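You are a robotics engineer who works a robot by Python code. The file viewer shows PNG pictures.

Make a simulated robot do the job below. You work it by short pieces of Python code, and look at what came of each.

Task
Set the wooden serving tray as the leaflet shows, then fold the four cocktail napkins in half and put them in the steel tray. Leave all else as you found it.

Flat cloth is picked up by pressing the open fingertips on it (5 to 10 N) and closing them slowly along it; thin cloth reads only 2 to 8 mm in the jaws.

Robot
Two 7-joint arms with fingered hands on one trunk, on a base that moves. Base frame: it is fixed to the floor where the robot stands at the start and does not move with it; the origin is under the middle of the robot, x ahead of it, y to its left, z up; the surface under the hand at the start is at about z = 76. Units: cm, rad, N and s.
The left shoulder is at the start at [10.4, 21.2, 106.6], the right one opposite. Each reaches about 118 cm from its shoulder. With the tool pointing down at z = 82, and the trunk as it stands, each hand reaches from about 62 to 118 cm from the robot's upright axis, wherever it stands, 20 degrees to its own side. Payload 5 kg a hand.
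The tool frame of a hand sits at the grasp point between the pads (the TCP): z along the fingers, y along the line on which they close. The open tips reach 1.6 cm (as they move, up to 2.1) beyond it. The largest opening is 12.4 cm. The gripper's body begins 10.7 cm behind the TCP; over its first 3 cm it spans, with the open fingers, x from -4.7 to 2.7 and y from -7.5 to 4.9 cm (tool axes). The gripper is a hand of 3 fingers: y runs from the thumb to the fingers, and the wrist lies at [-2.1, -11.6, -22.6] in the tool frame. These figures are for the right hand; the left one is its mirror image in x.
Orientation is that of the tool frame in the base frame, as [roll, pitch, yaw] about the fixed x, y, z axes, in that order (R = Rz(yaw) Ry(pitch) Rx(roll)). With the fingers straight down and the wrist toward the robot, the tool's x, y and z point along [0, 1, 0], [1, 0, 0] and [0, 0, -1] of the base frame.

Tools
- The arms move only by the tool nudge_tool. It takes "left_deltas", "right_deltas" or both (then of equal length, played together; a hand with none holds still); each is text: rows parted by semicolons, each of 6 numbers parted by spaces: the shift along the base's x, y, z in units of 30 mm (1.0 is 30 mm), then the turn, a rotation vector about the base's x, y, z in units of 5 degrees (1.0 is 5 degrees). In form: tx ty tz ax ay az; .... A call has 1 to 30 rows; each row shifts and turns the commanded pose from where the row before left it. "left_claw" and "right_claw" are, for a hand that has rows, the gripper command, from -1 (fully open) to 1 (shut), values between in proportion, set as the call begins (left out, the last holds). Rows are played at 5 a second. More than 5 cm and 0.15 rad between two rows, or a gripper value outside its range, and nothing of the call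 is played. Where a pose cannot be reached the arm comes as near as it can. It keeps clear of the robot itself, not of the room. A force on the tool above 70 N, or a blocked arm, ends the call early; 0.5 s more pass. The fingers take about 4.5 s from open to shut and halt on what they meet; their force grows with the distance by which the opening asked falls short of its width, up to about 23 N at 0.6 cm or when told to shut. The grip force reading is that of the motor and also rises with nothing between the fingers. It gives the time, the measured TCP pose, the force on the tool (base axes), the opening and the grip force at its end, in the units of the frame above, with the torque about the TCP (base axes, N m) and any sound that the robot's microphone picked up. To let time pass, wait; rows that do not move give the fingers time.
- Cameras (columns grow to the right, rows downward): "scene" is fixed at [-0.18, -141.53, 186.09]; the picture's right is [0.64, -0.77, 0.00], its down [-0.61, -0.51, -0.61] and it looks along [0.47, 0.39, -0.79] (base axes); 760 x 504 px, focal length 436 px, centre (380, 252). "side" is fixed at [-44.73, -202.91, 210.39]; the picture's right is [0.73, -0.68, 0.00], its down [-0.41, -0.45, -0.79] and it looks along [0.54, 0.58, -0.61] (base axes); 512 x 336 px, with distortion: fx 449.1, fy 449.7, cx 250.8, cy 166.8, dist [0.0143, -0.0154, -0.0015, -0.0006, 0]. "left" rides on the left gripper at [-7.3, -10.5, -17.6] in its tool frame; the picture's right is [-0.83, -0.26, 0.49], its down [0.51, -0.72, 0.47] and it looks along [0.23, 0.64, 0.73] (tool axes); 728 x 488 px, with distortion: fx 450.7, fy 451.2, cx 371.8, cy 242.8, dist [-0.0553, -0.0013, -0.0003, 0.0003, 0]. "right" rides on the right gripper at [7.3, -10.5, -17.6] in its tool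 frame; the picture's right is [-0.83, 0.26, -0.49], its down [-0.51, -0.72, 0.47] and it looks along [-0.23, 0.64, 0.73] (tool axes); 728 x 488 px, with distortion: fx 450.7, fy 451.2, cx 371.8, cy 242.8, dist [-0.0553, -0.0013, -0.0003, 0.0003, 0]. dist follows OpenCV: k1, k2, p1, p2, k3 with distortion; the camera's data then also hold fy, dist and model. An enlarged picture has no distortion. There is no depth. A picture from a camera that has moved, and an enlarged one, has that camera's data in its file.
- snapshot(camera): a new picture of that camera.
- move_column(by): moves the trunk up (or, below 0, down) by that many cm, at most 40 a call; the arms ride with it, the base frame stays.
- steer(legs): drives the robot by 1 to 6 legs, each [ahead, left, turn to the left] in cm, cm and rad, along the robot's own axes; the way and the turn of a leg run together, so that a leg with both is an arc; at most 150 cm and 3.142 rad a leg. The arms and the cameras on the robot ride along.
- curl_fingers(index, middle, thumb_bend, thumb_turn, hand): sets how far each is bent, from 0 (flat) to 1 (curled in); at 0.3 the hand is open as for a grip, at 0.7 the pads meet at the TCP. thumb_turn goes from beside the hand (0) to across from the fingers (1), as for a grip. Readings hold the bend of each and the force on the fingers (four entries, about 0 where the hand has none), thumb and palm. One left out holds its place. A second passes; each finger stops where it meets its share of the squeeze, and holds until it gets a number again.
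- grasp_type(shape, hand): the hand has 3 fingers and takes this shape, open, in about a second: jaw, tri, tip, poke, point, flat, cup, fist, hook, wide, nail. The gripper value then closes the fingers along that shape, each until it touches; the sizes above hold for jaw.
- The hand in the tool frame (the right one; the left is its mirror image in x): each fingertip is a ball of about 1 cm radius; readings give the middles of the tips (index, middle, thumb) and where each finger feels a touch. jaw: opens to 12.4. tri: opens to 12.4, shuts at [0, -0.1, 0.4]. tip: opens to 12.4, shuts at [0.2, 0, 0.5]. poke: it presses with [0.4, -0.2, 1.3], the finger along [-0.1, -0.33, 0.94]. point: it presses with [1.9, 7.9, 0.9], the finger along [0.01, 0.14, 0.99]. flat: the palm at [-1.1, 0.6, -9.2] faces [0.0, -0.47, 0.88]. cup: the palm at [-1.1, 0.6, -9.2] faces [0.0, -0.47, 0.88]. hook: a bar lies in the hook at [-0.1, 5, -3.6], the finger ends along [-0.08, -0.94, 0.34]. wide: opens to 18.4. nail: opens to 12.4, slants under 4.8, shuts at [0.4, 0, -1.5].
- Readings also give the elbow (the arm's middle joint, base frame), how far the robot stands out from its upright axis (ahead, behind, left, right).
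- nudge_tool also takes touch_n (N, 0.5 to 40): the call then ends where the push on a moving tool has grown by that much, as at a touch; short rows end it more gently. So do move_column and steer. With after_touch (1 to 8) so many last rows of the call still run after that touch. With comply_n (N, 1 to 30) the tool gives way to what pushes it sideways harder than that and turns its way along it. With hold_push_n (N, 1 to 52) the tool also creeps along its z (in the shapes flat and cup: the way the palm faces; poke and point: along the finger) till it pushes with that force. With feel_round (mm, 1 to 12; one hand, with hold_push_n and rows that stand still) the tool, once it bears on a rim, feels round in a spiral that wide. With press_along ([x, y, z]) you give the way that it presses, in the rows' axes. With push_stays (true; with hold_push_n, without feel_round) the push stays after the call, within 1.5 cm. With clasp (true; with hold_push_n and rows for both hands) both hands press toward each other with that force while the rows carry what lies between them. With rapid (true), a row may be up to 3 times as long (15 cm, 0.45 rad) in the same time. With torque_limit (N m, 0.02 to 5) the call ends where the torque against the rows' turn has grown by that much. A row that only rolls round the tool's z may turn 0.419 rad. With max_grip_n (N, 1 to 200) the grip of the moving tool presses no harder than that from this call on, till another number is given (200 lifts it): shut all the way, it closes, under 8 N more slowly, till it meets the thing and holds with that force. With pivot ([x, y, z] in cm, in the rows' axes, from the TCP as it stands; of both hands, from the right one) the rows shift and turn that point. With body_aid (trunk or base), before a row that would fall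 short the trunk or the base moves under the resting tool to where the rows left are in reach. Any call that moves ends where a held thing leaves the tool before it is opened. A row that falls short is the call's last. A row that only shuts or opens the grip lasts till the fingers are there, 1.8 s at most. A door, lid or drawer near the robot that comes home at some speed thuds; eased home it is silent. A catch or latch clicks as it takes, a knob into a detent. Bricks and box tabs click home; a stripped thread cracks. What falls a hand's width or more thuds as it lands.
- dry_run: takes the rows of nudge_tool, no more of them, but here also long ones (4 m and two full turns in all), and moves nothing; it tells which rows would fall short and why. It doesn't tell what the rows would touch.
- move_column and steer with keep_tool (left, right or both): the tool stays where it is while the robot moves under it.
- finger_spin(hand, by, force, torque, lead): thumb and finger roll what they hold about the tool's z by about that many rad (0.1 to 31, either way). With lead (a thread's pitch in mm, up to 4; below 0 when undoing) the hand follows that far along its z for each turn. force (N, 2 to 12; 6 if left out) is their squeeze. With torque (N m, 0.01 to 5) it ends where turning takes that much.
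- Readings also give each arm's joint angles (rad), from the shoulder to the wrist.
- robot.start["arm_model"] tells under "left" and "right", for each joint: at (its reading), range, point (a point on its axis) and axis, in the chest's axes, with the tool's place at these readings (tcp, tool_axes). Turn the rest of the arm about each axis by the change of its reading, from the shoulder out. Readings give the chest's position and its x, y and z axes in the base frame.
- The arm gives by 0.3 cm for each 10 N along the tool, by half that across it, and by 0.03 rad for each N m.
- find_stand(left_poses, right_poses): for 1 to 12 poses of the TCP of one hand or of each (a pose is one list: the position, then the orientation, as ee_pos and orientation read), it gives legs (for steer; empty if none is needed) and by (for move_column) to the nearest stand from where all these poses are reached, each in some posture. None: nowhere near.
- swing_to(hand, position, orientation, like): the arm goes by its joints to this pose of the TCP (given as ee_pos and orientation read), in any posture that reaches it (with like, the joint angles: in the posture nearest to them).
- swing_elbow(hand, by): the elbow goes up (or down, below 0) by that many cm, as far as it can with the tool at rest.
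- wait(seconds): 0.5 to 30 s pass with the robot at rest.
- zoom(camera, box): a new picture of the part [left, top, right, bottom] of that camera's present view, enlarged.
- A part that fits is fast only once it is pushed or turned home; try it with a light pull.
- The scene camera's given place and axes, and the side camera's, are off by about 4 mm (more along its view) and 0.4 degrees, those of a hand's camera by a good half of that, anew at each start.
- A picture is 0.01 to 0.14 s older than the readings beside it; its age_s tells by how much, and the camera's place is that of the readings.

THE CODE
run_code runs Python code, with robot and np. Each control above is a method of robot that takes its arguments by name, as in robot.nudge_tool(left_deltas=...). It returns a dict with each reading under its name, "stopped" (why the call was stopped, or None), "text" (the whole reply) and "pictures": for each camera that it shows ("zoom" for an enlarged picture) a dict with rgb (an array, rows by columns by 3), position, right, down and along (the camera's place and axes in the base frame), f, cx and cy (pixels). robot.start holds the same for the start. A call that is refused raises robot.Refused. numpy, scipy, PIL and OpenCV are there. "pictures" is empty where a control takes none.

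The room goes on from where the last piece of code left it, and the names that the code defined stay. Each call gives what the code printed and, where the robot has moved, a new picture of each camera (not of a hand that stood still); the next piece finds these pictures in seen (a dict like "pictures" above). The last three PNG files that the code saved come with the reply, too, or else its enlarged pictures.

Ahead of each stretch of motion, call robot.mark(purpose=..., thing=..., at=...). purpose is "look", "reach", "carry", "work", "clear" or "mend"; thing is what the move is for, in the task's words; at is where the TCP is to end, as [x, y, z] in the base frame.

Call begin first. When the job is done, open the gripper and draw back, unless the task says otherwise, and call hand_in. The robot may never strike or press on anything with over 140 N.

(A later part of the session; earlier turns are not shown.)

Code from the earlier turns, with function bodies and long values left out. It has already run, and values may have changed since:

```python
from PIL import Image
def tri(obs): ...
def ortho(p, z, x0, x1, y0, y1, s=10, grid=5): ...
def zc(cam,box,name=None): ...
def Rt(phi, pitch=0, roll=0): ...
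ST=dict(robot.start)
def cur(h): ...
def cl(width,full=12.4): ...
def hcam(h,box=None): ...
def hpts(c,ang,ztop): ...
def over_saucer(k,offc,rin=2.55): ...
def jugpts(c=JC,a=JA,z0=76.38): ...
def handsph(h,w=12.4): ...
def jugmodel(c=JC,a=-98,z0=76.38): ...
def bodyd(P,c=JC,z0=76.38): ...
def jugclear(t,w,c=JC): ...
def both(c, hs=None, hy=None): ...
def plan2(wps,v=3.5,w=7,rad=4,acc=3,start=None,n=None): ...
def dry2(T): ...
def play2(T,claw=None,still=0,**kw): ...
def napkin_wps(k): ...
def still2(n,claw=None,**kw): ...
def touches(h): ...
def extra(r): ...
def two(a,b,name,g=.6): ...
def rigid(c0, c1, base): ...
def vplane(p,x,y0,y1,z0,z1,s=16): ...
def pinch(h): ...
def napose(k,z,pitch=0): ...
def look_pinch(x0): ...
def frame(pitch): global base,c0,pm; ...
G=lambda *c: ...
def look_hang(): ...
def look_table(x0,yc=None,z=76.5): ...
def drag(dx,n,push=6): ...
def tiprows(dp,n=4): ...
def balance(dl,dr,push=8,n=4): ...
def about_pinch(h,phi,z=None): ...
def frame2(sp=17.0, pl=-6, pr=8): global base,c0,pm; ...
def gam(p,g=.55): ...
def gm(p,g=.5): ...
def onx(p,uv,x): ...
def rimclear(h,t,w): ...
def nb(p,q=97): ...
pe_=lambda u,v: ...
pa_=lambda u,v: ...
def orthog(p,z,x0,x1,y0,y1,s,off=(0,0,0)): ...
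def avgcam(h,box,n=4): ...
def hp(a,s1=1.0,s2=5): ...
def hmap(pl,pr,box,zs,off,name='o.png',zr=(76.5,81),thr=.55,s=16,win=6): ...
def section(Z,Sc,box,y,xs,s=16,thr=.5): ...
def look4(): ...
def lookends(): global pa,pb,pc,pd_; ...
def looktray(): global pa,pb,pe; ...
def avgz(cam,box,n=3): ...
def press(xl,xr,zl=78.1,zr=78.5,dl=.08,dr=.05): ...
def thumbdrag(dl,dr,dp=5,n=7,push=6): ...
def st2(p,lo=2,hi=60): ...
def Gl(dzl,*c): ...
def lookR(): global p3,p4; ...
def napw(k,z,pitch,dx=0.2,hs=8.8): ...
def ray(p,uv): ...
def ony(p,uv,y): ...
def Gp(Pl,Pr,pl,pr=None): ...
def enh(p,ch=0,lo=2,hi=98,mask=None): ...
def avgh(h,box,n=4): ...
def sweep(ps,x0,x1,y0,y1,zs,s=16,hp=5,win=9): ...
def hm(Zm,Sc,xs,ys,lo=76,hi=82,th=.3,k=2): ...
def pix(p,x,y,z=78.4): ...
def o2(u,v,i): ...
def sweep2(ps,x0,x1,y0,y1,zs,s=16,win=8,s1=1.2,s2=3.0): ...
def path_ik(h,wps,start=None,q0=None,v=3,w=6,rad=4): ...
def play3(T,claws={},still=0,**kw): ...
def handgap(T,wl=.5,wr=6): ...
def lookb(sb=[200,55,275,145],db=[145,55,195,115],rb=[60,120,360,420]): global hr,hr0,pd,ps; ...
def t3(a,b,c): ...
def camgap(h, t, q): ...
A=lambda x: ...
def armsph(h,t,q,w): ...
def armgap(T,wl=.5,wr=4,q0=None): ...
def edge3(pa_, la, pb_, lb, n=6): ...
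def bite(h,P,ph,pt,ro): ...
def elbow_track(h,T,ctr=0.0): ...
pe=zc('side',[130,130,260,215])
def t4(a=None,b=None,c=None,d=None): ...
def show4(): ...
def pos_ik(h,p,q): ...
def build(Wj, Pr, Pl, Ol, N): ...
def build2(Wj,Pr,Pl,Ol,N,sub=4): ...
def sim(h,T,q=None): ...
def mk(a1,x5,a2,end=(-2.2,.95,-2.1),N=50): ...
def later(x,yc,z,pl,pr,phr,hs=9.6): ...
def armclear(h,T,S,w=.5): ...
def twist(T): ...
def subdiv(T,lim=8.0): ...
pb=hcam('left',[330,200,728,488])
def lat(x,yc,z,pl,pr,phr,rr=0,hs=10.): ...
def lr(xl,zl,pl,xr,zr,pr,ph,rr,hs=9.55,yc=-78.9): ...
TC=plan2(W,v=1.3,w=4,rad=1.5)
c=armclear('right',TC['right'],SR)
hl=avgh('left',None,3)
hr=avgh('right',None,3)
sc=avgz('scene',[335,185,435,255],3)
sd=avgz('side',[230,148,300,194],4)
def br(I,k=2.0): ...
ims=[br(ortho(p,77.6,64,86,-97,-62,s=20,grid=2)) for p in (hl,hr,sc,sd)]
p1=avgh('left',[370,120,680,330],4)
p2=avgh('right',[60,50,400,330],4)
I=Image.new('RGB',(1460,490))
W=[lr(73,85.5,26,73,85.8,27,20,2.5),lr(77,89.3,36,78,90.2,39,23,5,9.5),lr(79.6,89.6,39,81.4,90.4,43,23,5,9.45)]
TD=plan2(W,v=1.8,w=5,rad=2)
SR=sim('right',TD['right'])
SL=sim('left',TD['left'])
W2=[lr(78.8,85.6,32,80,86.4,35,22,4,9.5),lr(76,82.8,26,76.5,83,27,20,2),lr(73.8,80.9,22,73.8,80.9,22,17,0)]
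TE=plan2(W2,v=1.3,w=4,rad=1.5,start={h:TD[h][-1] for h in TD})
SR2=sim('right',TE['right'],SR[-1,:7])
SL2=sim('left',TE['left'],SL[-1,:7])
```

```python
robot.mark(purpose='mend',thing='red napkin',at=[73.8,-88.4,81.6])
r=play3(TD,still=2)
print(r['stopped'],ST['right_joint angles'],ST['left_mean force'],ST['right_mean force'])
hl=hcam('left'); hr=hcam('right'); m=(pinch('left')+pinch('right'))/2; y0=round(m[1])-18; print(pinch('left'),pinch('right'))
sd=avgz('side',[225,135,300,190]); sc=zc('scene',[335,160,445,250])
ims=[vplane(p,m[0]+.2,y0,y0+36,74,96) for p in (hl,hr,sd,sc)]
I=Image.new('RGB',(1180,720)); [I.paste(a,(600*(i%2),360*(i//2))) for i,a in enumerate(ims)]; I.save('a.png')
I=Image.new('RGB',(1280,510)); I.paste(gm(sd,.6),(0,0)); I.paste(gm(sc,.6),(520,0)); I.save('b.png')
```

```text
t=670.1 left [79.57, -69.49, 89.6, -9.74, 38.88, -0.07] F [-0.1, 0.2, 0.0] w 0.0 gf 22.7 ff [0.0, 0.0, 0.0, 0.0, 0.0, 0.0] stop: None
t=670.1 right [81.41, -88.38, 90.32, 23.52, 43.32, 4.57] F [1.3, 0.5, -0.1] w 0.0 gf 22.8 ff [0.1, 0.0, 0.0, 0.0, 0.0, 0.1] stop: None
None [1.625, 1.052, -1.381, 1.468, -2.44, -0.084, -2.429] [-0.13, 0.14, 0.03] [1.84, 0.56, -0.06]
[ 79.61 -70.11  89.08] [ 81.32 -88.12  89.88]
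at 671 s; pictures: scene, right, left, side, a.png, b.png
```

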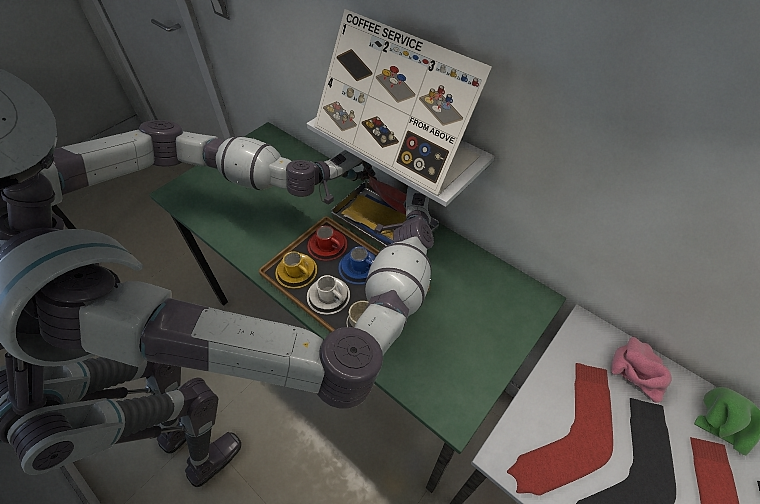

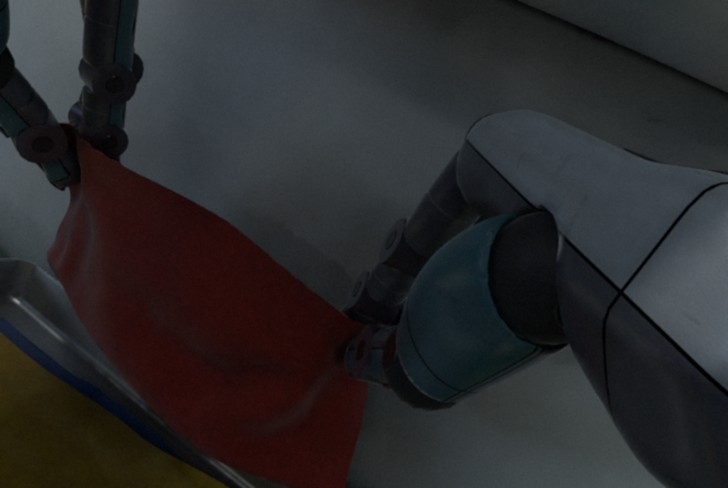

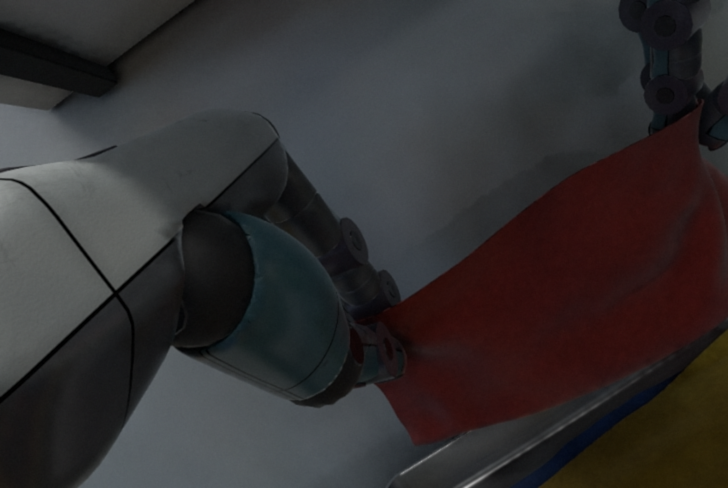

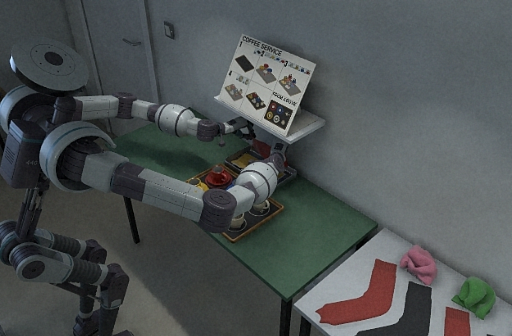

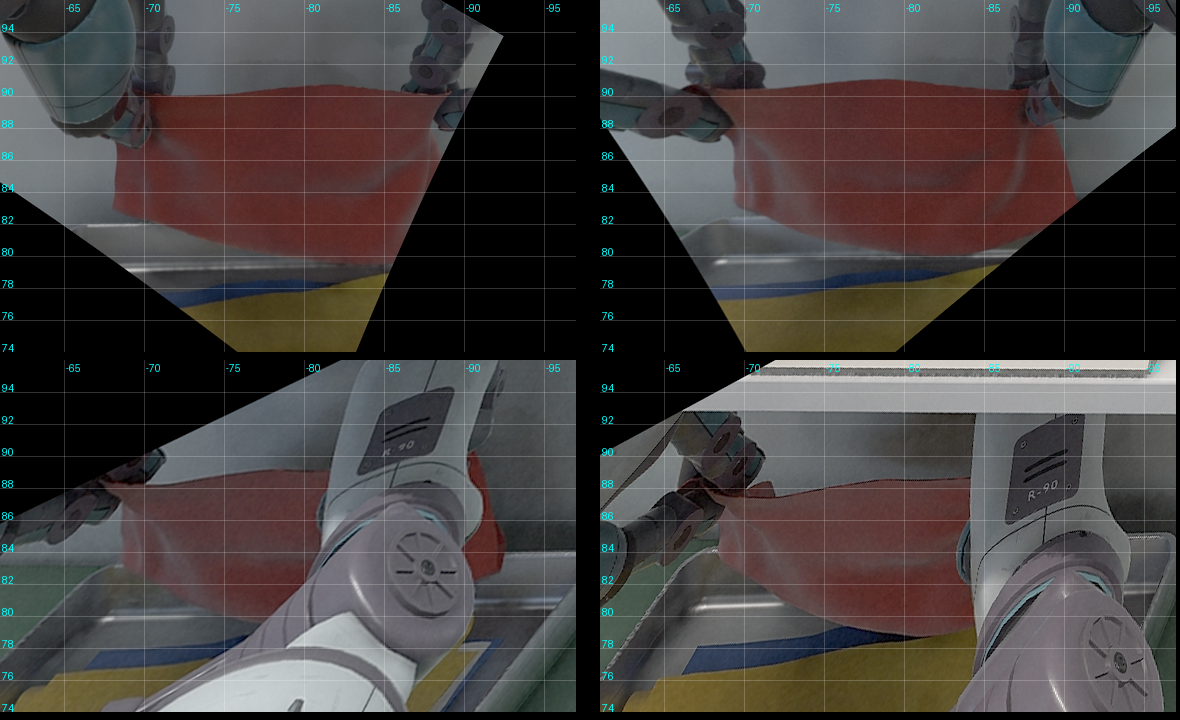

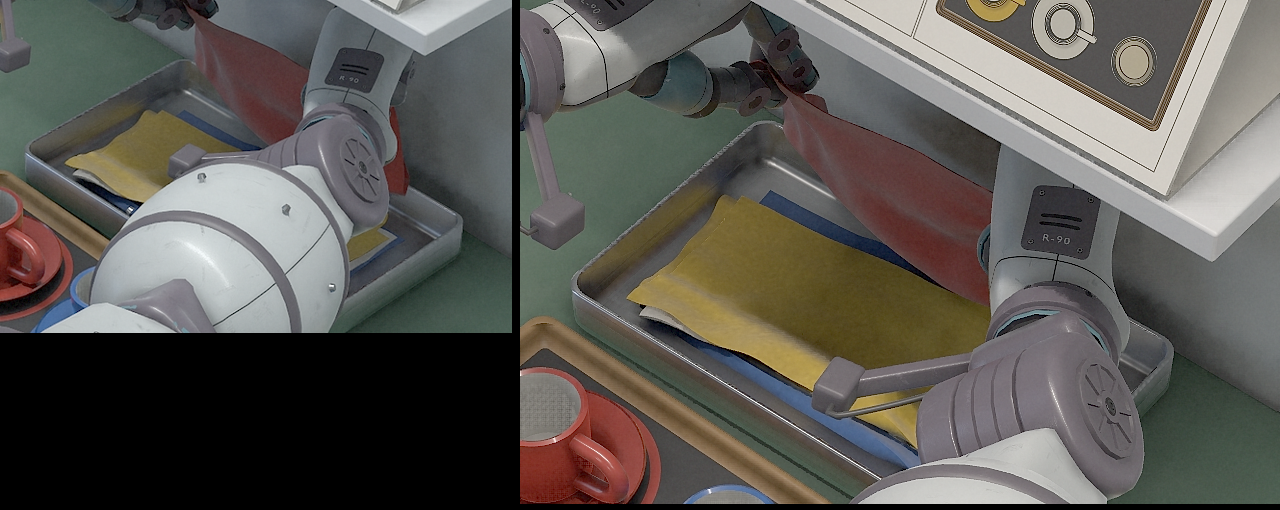

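```python
W2=[lr(78.3,85.8,32,79.7,86.6,35,22,4,9.5),lr(75.7,83.2,24,76.2,83.4,25,20,2),lr(73.7,81.4,17,73.7,81.4,17,17,0)]
TE=plan2(W2,v=1.3,w=4,rad=1.5); SR2=sim('right',TE['right']); SL2=sim('left',TE['left'])
print(len(SR2),armclear('right',TE['right'],SR2),armclear('left',TE['left'],SL2),SR2[:,8].min(),np.abs(np.diff(SR2[:,:7],axis=0)).max())
robot.mark(purpose='carry',thing='red napkin',at=[73.7,-88.4,81.4])
r=play3(TE,still=2)
print(r['stopped'],ST['right_joint angles'],ST['left_mean force'],ST['right_mean force'])
def look_ortho(z=77.6):
    global hl,hr,sc,sd
    hl=avgh('left',None,3); hr=avgh('right',None,3)
    sc=avgz('scene',[335,180,435,250],3); sd=avgz('side',[230,148,300,194],4)
    ims=[br(ortho(p,z,64,86,-97,-62,s=20,grid=2)) for p in (hl,hr,sc,sd)]
    I=Image.new('RGB',(1410,890)); [I.paste(a,(705*(i%2),445*(i//2))) for i,a in enumerate(ims)]; I.save('b.png')
looktray(); look_ortho()
```

```text
13 {'shelf': (5.5, 0, 16), 'wall': (1.5, 0, 9), 'br2': (5.2, 0, 16)} {'wall': (3.3, 0, 9), 'br1': (5.7, 0, 12)} 0.4226573451034912 0.07095306541630042
t=673.4 left [73.79, -69.29, 81.4, -10.28, 17.51, 0.12] F [0.0, 0.0, 0.1] w 0.0 gf 23.2 ff [0.0, 0.0, 0.0, 0.0, 0.0, 0.1] stop: None
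t=673.4 right [73.72, -88.46, 81.42, 16.99, 17.11, 0.12] F [1.1, 0.7, -0.6] w 0.0 gf 23.5 ff [0.0, 0.1, 0.0, 0.0, 0.0, 0.1] stop: None
None [1.798, 1.084, -1.635, 1.653, -2.375, 0.421, -2.361] [-0.22, 0.05, -0.2] [1.1, 0.44, -0.34]
at 674 s; pictures: scene, right, left, side, c.png, a.png, b.png
```

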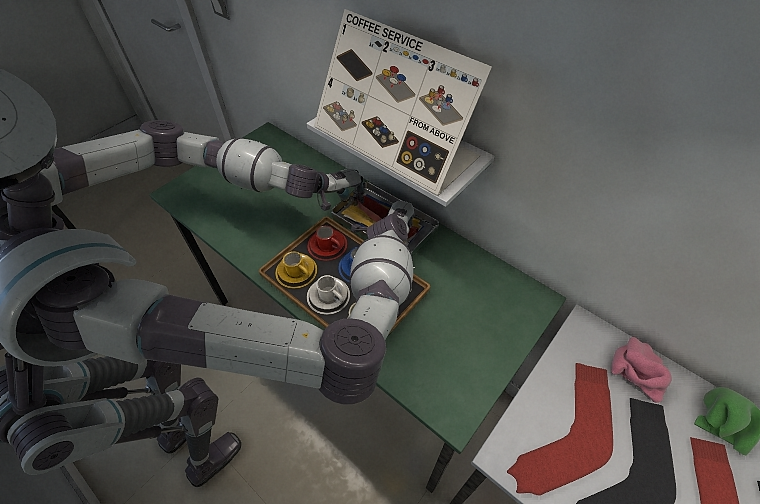

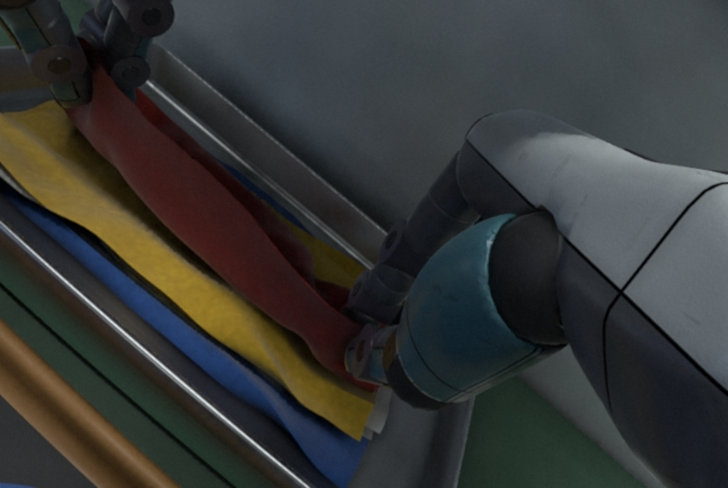

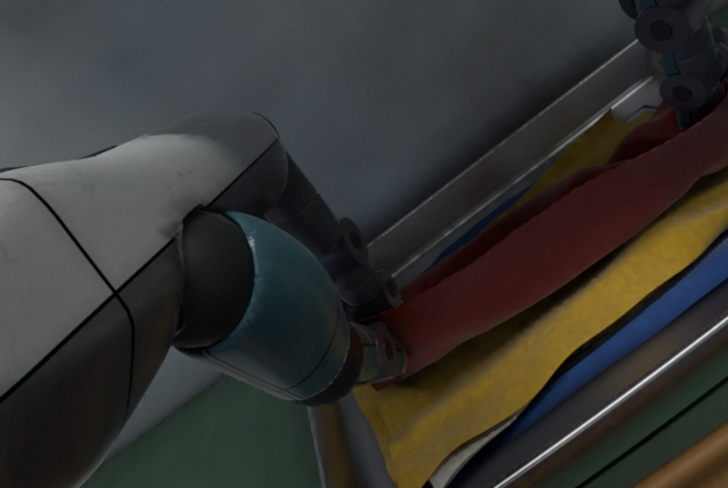

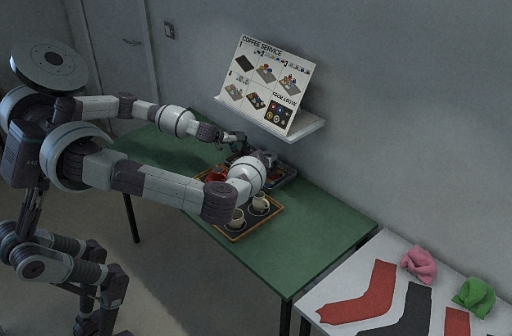

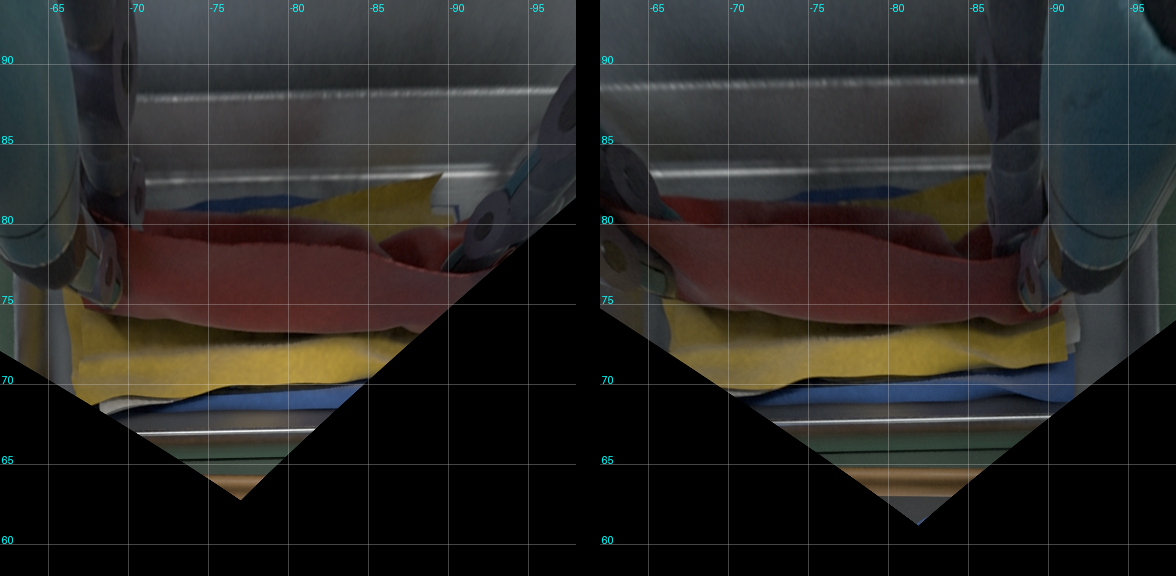

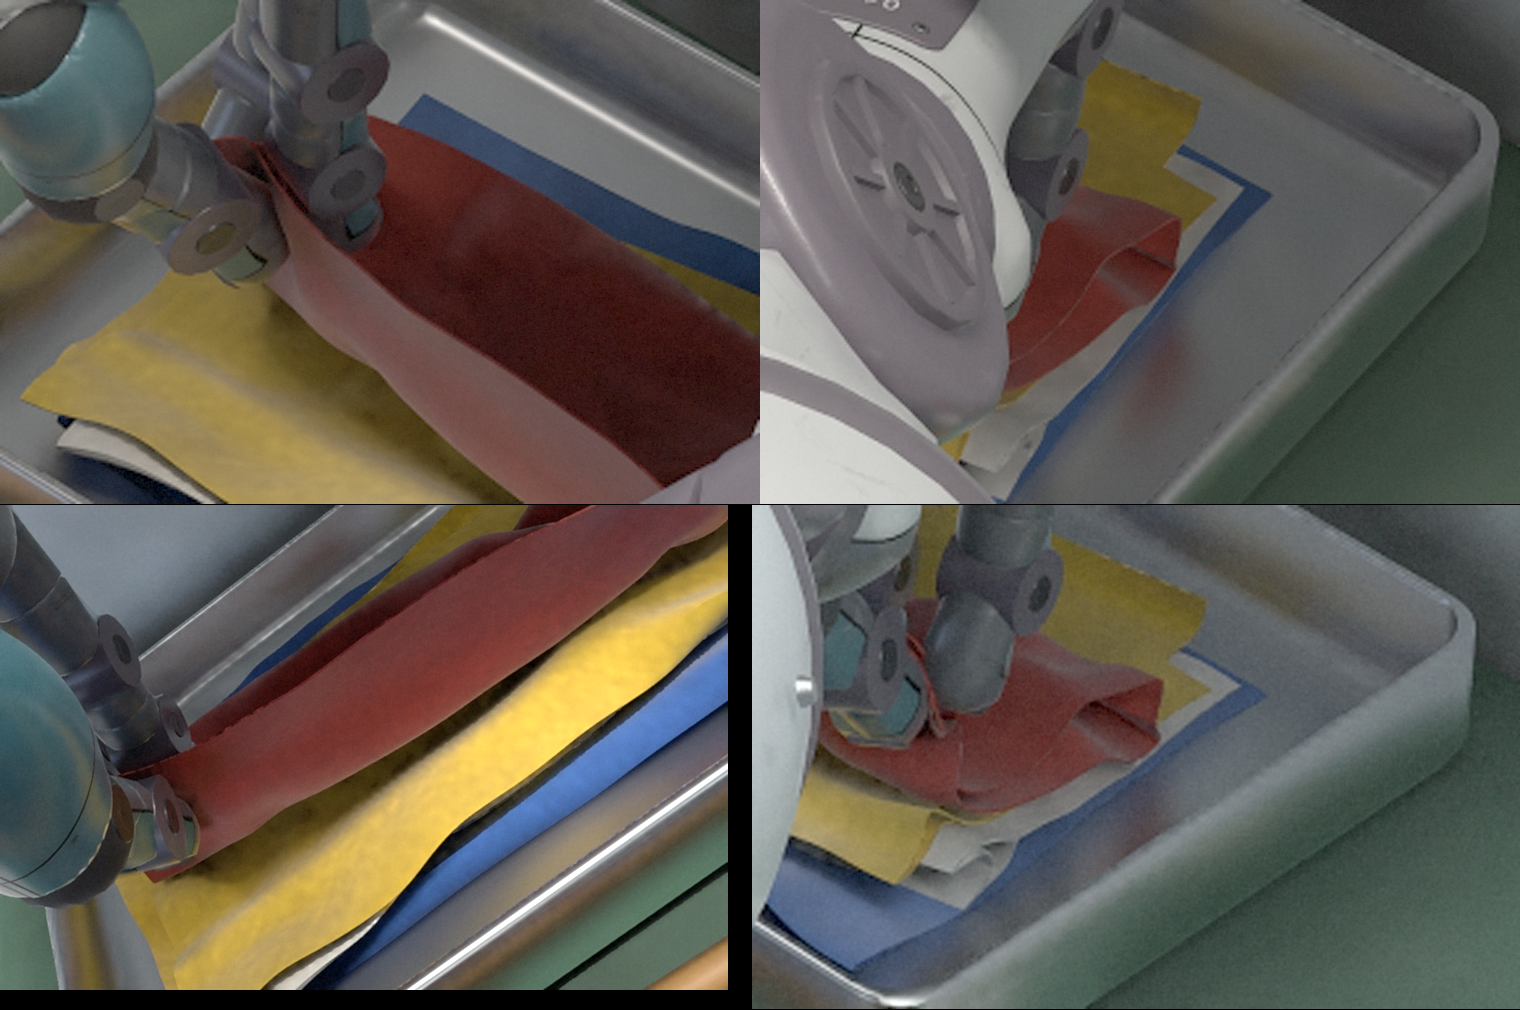

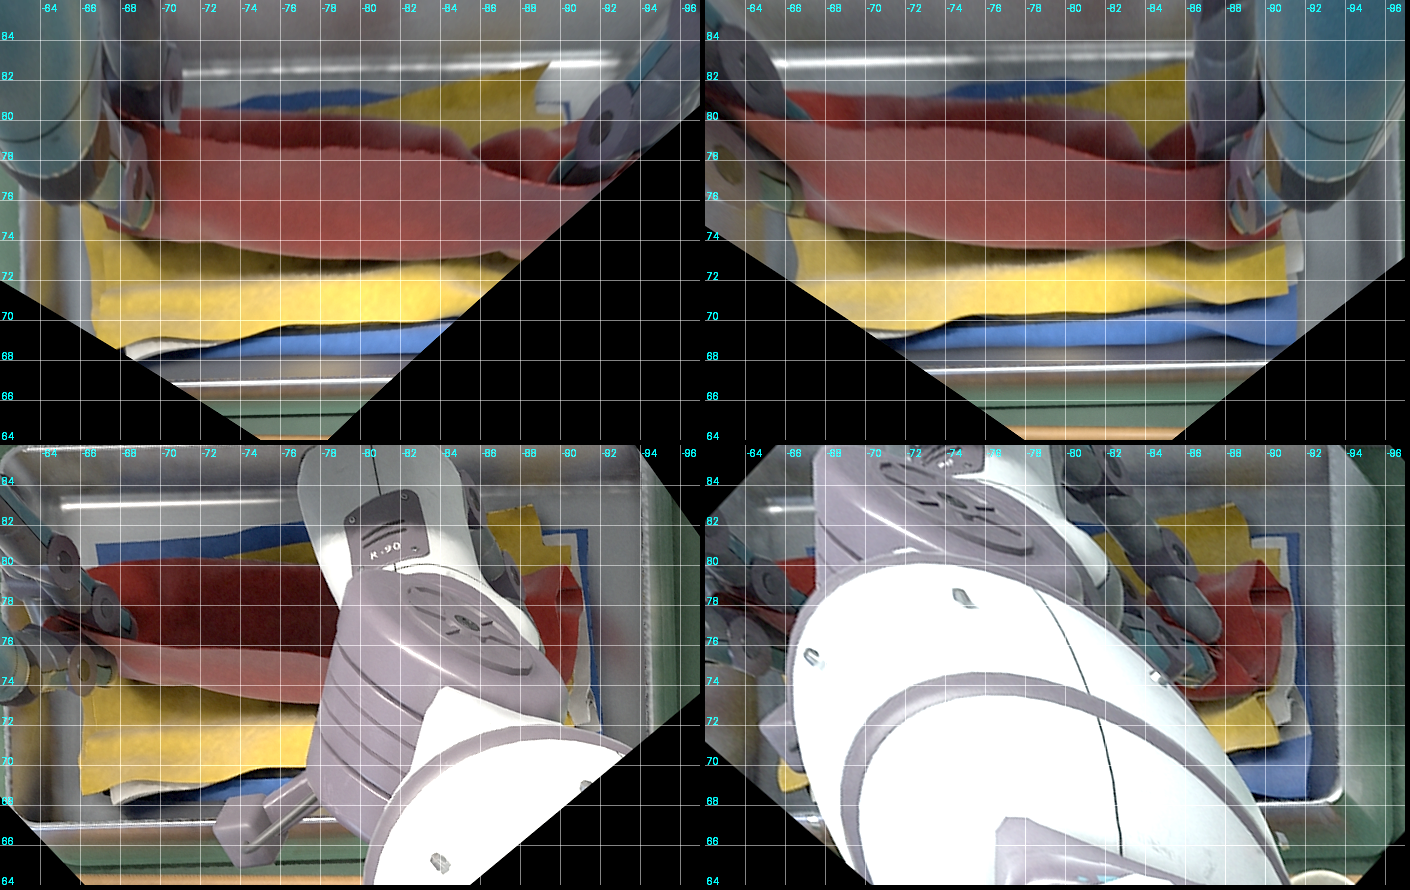

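```python
T={h:np.linspace(cur(h),cur(h)+A([-1.0,0,.7,0,0,0]),8) for h in ('left','right')}
print([rimclear(h,T[h][-1],4) for h in T])
robot.mark(purpose='clear',thing='red napkin',at=[72.7,-88.4,82.1])
r=play3(T,claws={'left':cl(4.2),'right':cl(4.2)},still=1)
looktray(); look_ortho()
```

```text
[(np.float64(2.4), 3, np.float64(7.2)), (np.float64(2.2), 3, np.float64(7.5))]
t=676.0 left [72.71, -69.29, 82.14, -10.28, 17.51, 0.12] F [0.0, -0.1, 0.3] w 4.2 gf 0.1 ff [0.0, 0.0, 0.0, 0.0, 0.1, 0.0] stop: None
t=676.0 right [72.71, -88.48, 82.13, 16.99, 17.11, 0.12] F [0.6, 0.4, -0.6] w 4.28 gf 0.0 ff [0.1, 0.0, 0.1, 0.0, 0.0, 0.0] stop: None
at 676 s; pictures: scene, right, left, side, c.png, a.png, b.png
```

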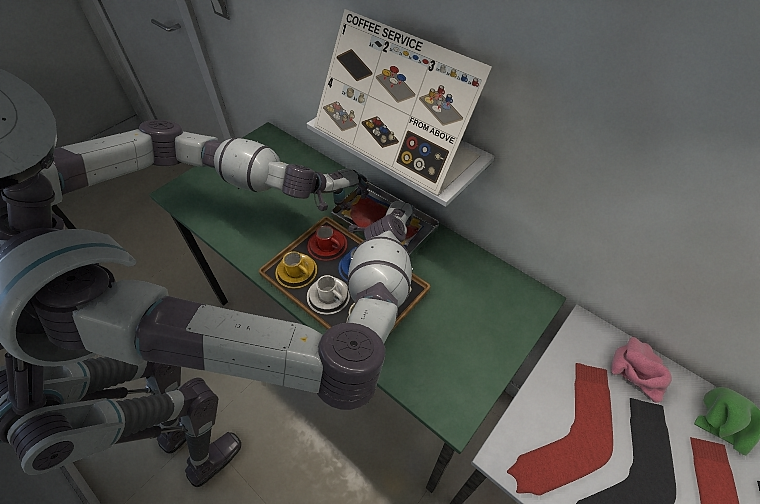

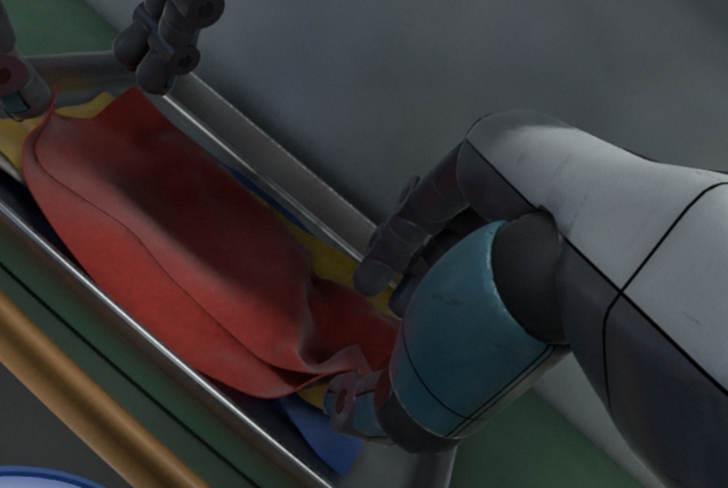

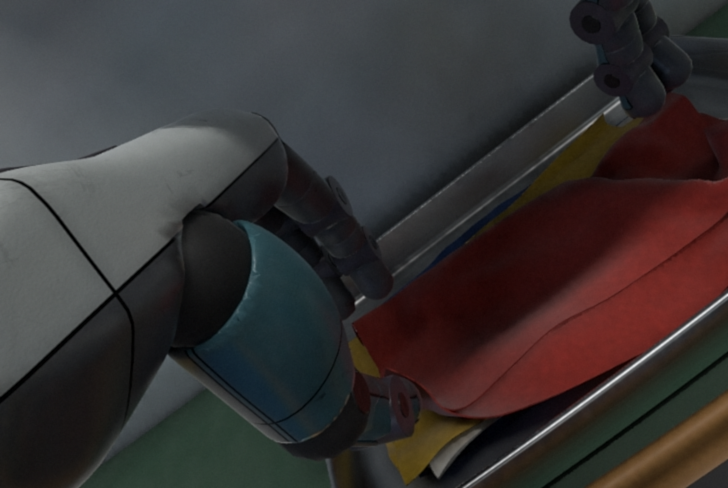

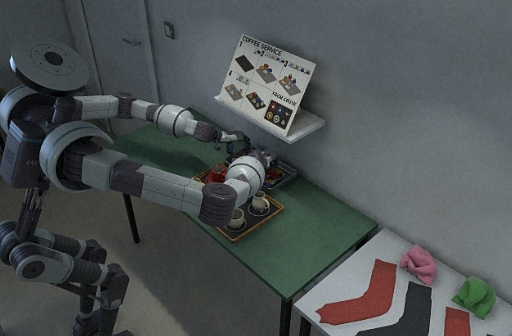

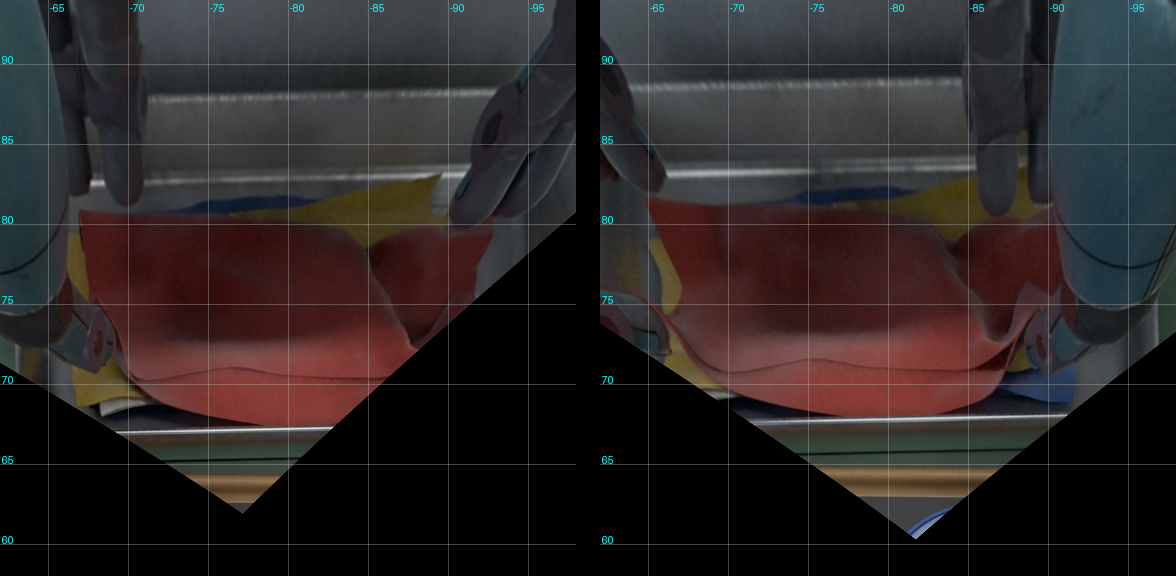

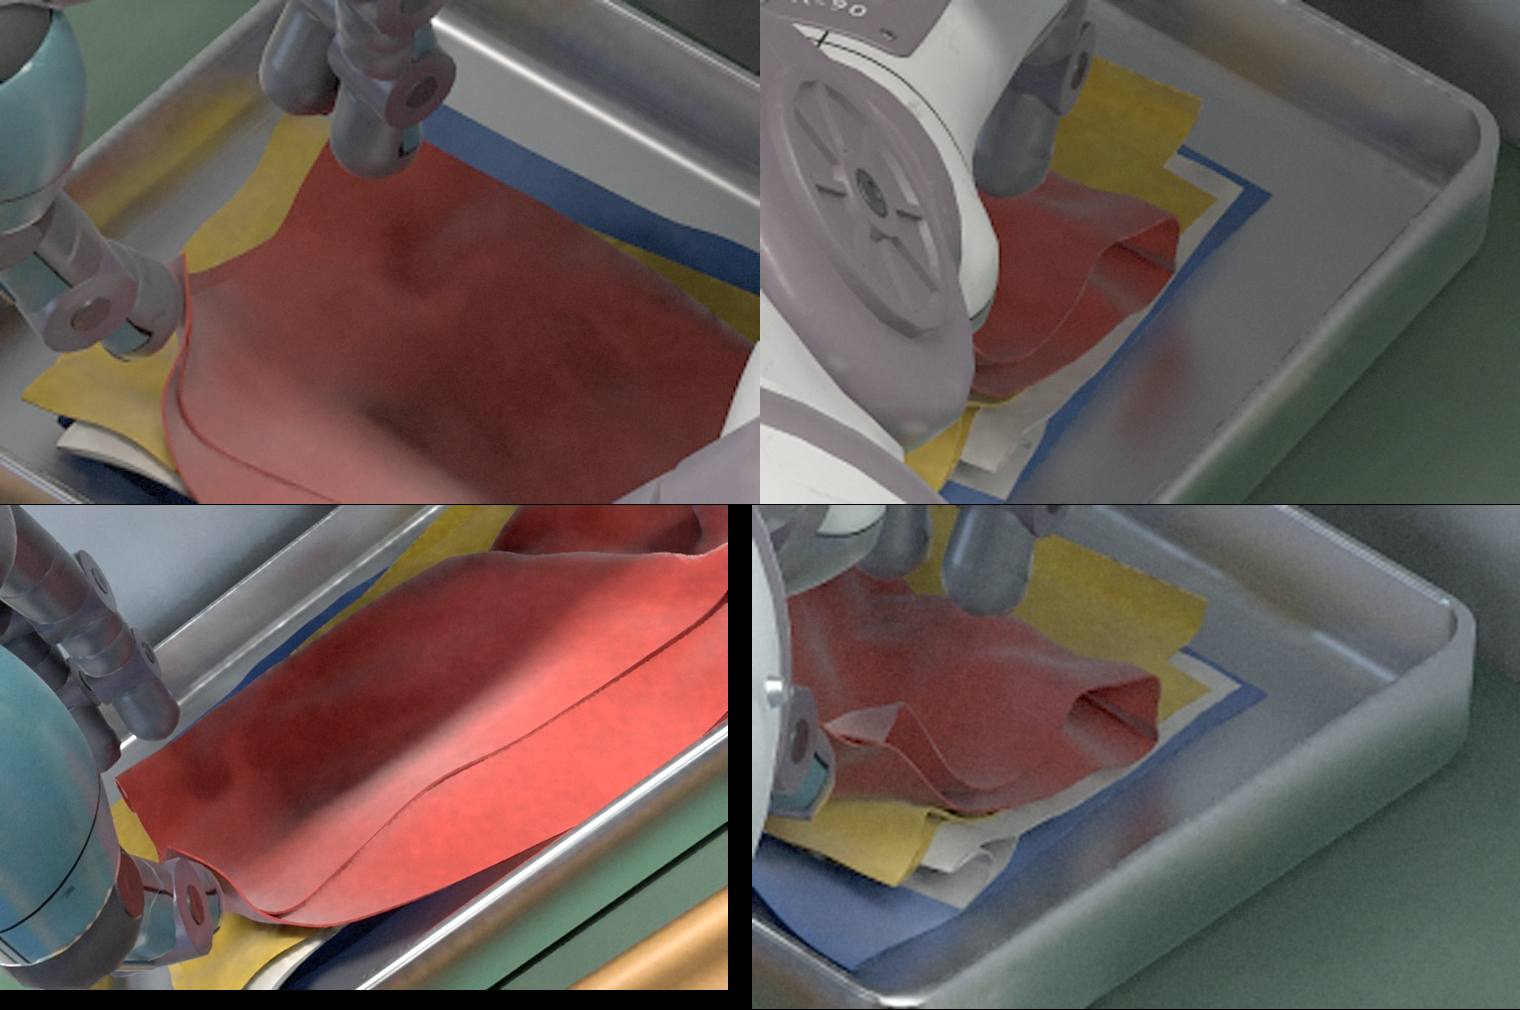

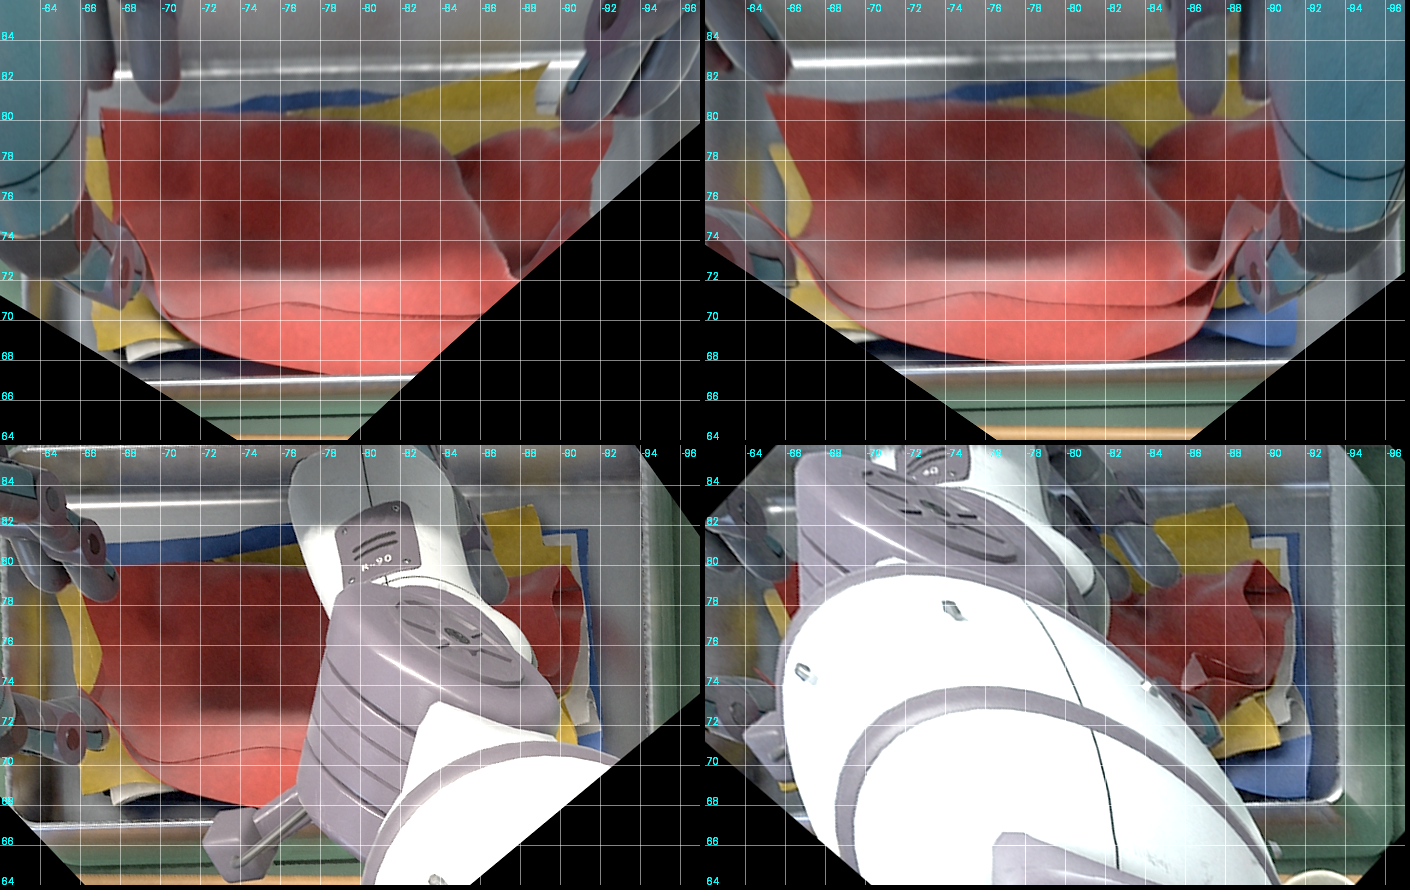

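```python
W=[lr(70.8,84,21,70.8,84,21,18,1,10.2),lr(67,88,28,67,88,28,22,3,11.5)]
TF=plan2(W,v=1.3,w=4,rad=1.5); SR2=sim('right',TF['right']); SL2=sim('left',TF['left'])
print(len(SR2),armclear('right',TF['right'],SR2,4.2),armclear('left',TF['left'],SL2,4.2),SR2[:,8].min(),np.abs(np.diff(SR2[:,:7],axis=0)).max())
rc=[[float(rimclear(h,t,4.2)[0]) for t in TF[h]] for h in TF]; print(rc)
if min(map(min,rc))>1.2:
    robot.mark(purpose='clear',thing='red napkin',at=[67,-90.4,88])
    r=play3(TF,still=2)
    looktray(); look_ortho()
```

```text
10 {'jug': (5.3, 9, 4)} {'rcup': (5.6, 7, 3)} 0.3889094307548224 0.03850358379597965
[[2.3, 2.3, 2.4, 2.4, 2.6, 3.0, 3.7, 4.4, 5.0, 5.2], [2.2, 2.2, 2.3, 2.2, 2.4, 2.9, 3.6, 4.4, 5.0, 5.3]]
t=678.3 left [66.97, -67.44, 87.97, -9.81, 27.36, -0.32] F [-0.2, 0.5, 0.0] w 4.2 gf 0.1 ff [0.0, 0.0, 0.1, 0.1, 0.0, 0.1] stop: None
t=678.3 right [67.03, -90.4, 88.05, 21.66, 27.8, 2.72] F [1.2, 0.4, -0.5] w 4.28 gf 0.0 ff [0.0, 0.1, 0.1, 0.0, 0.1, 0.0] stop: None
at 678 s; pictures: scene, right, left, side, c.png, a.png, b.png
```

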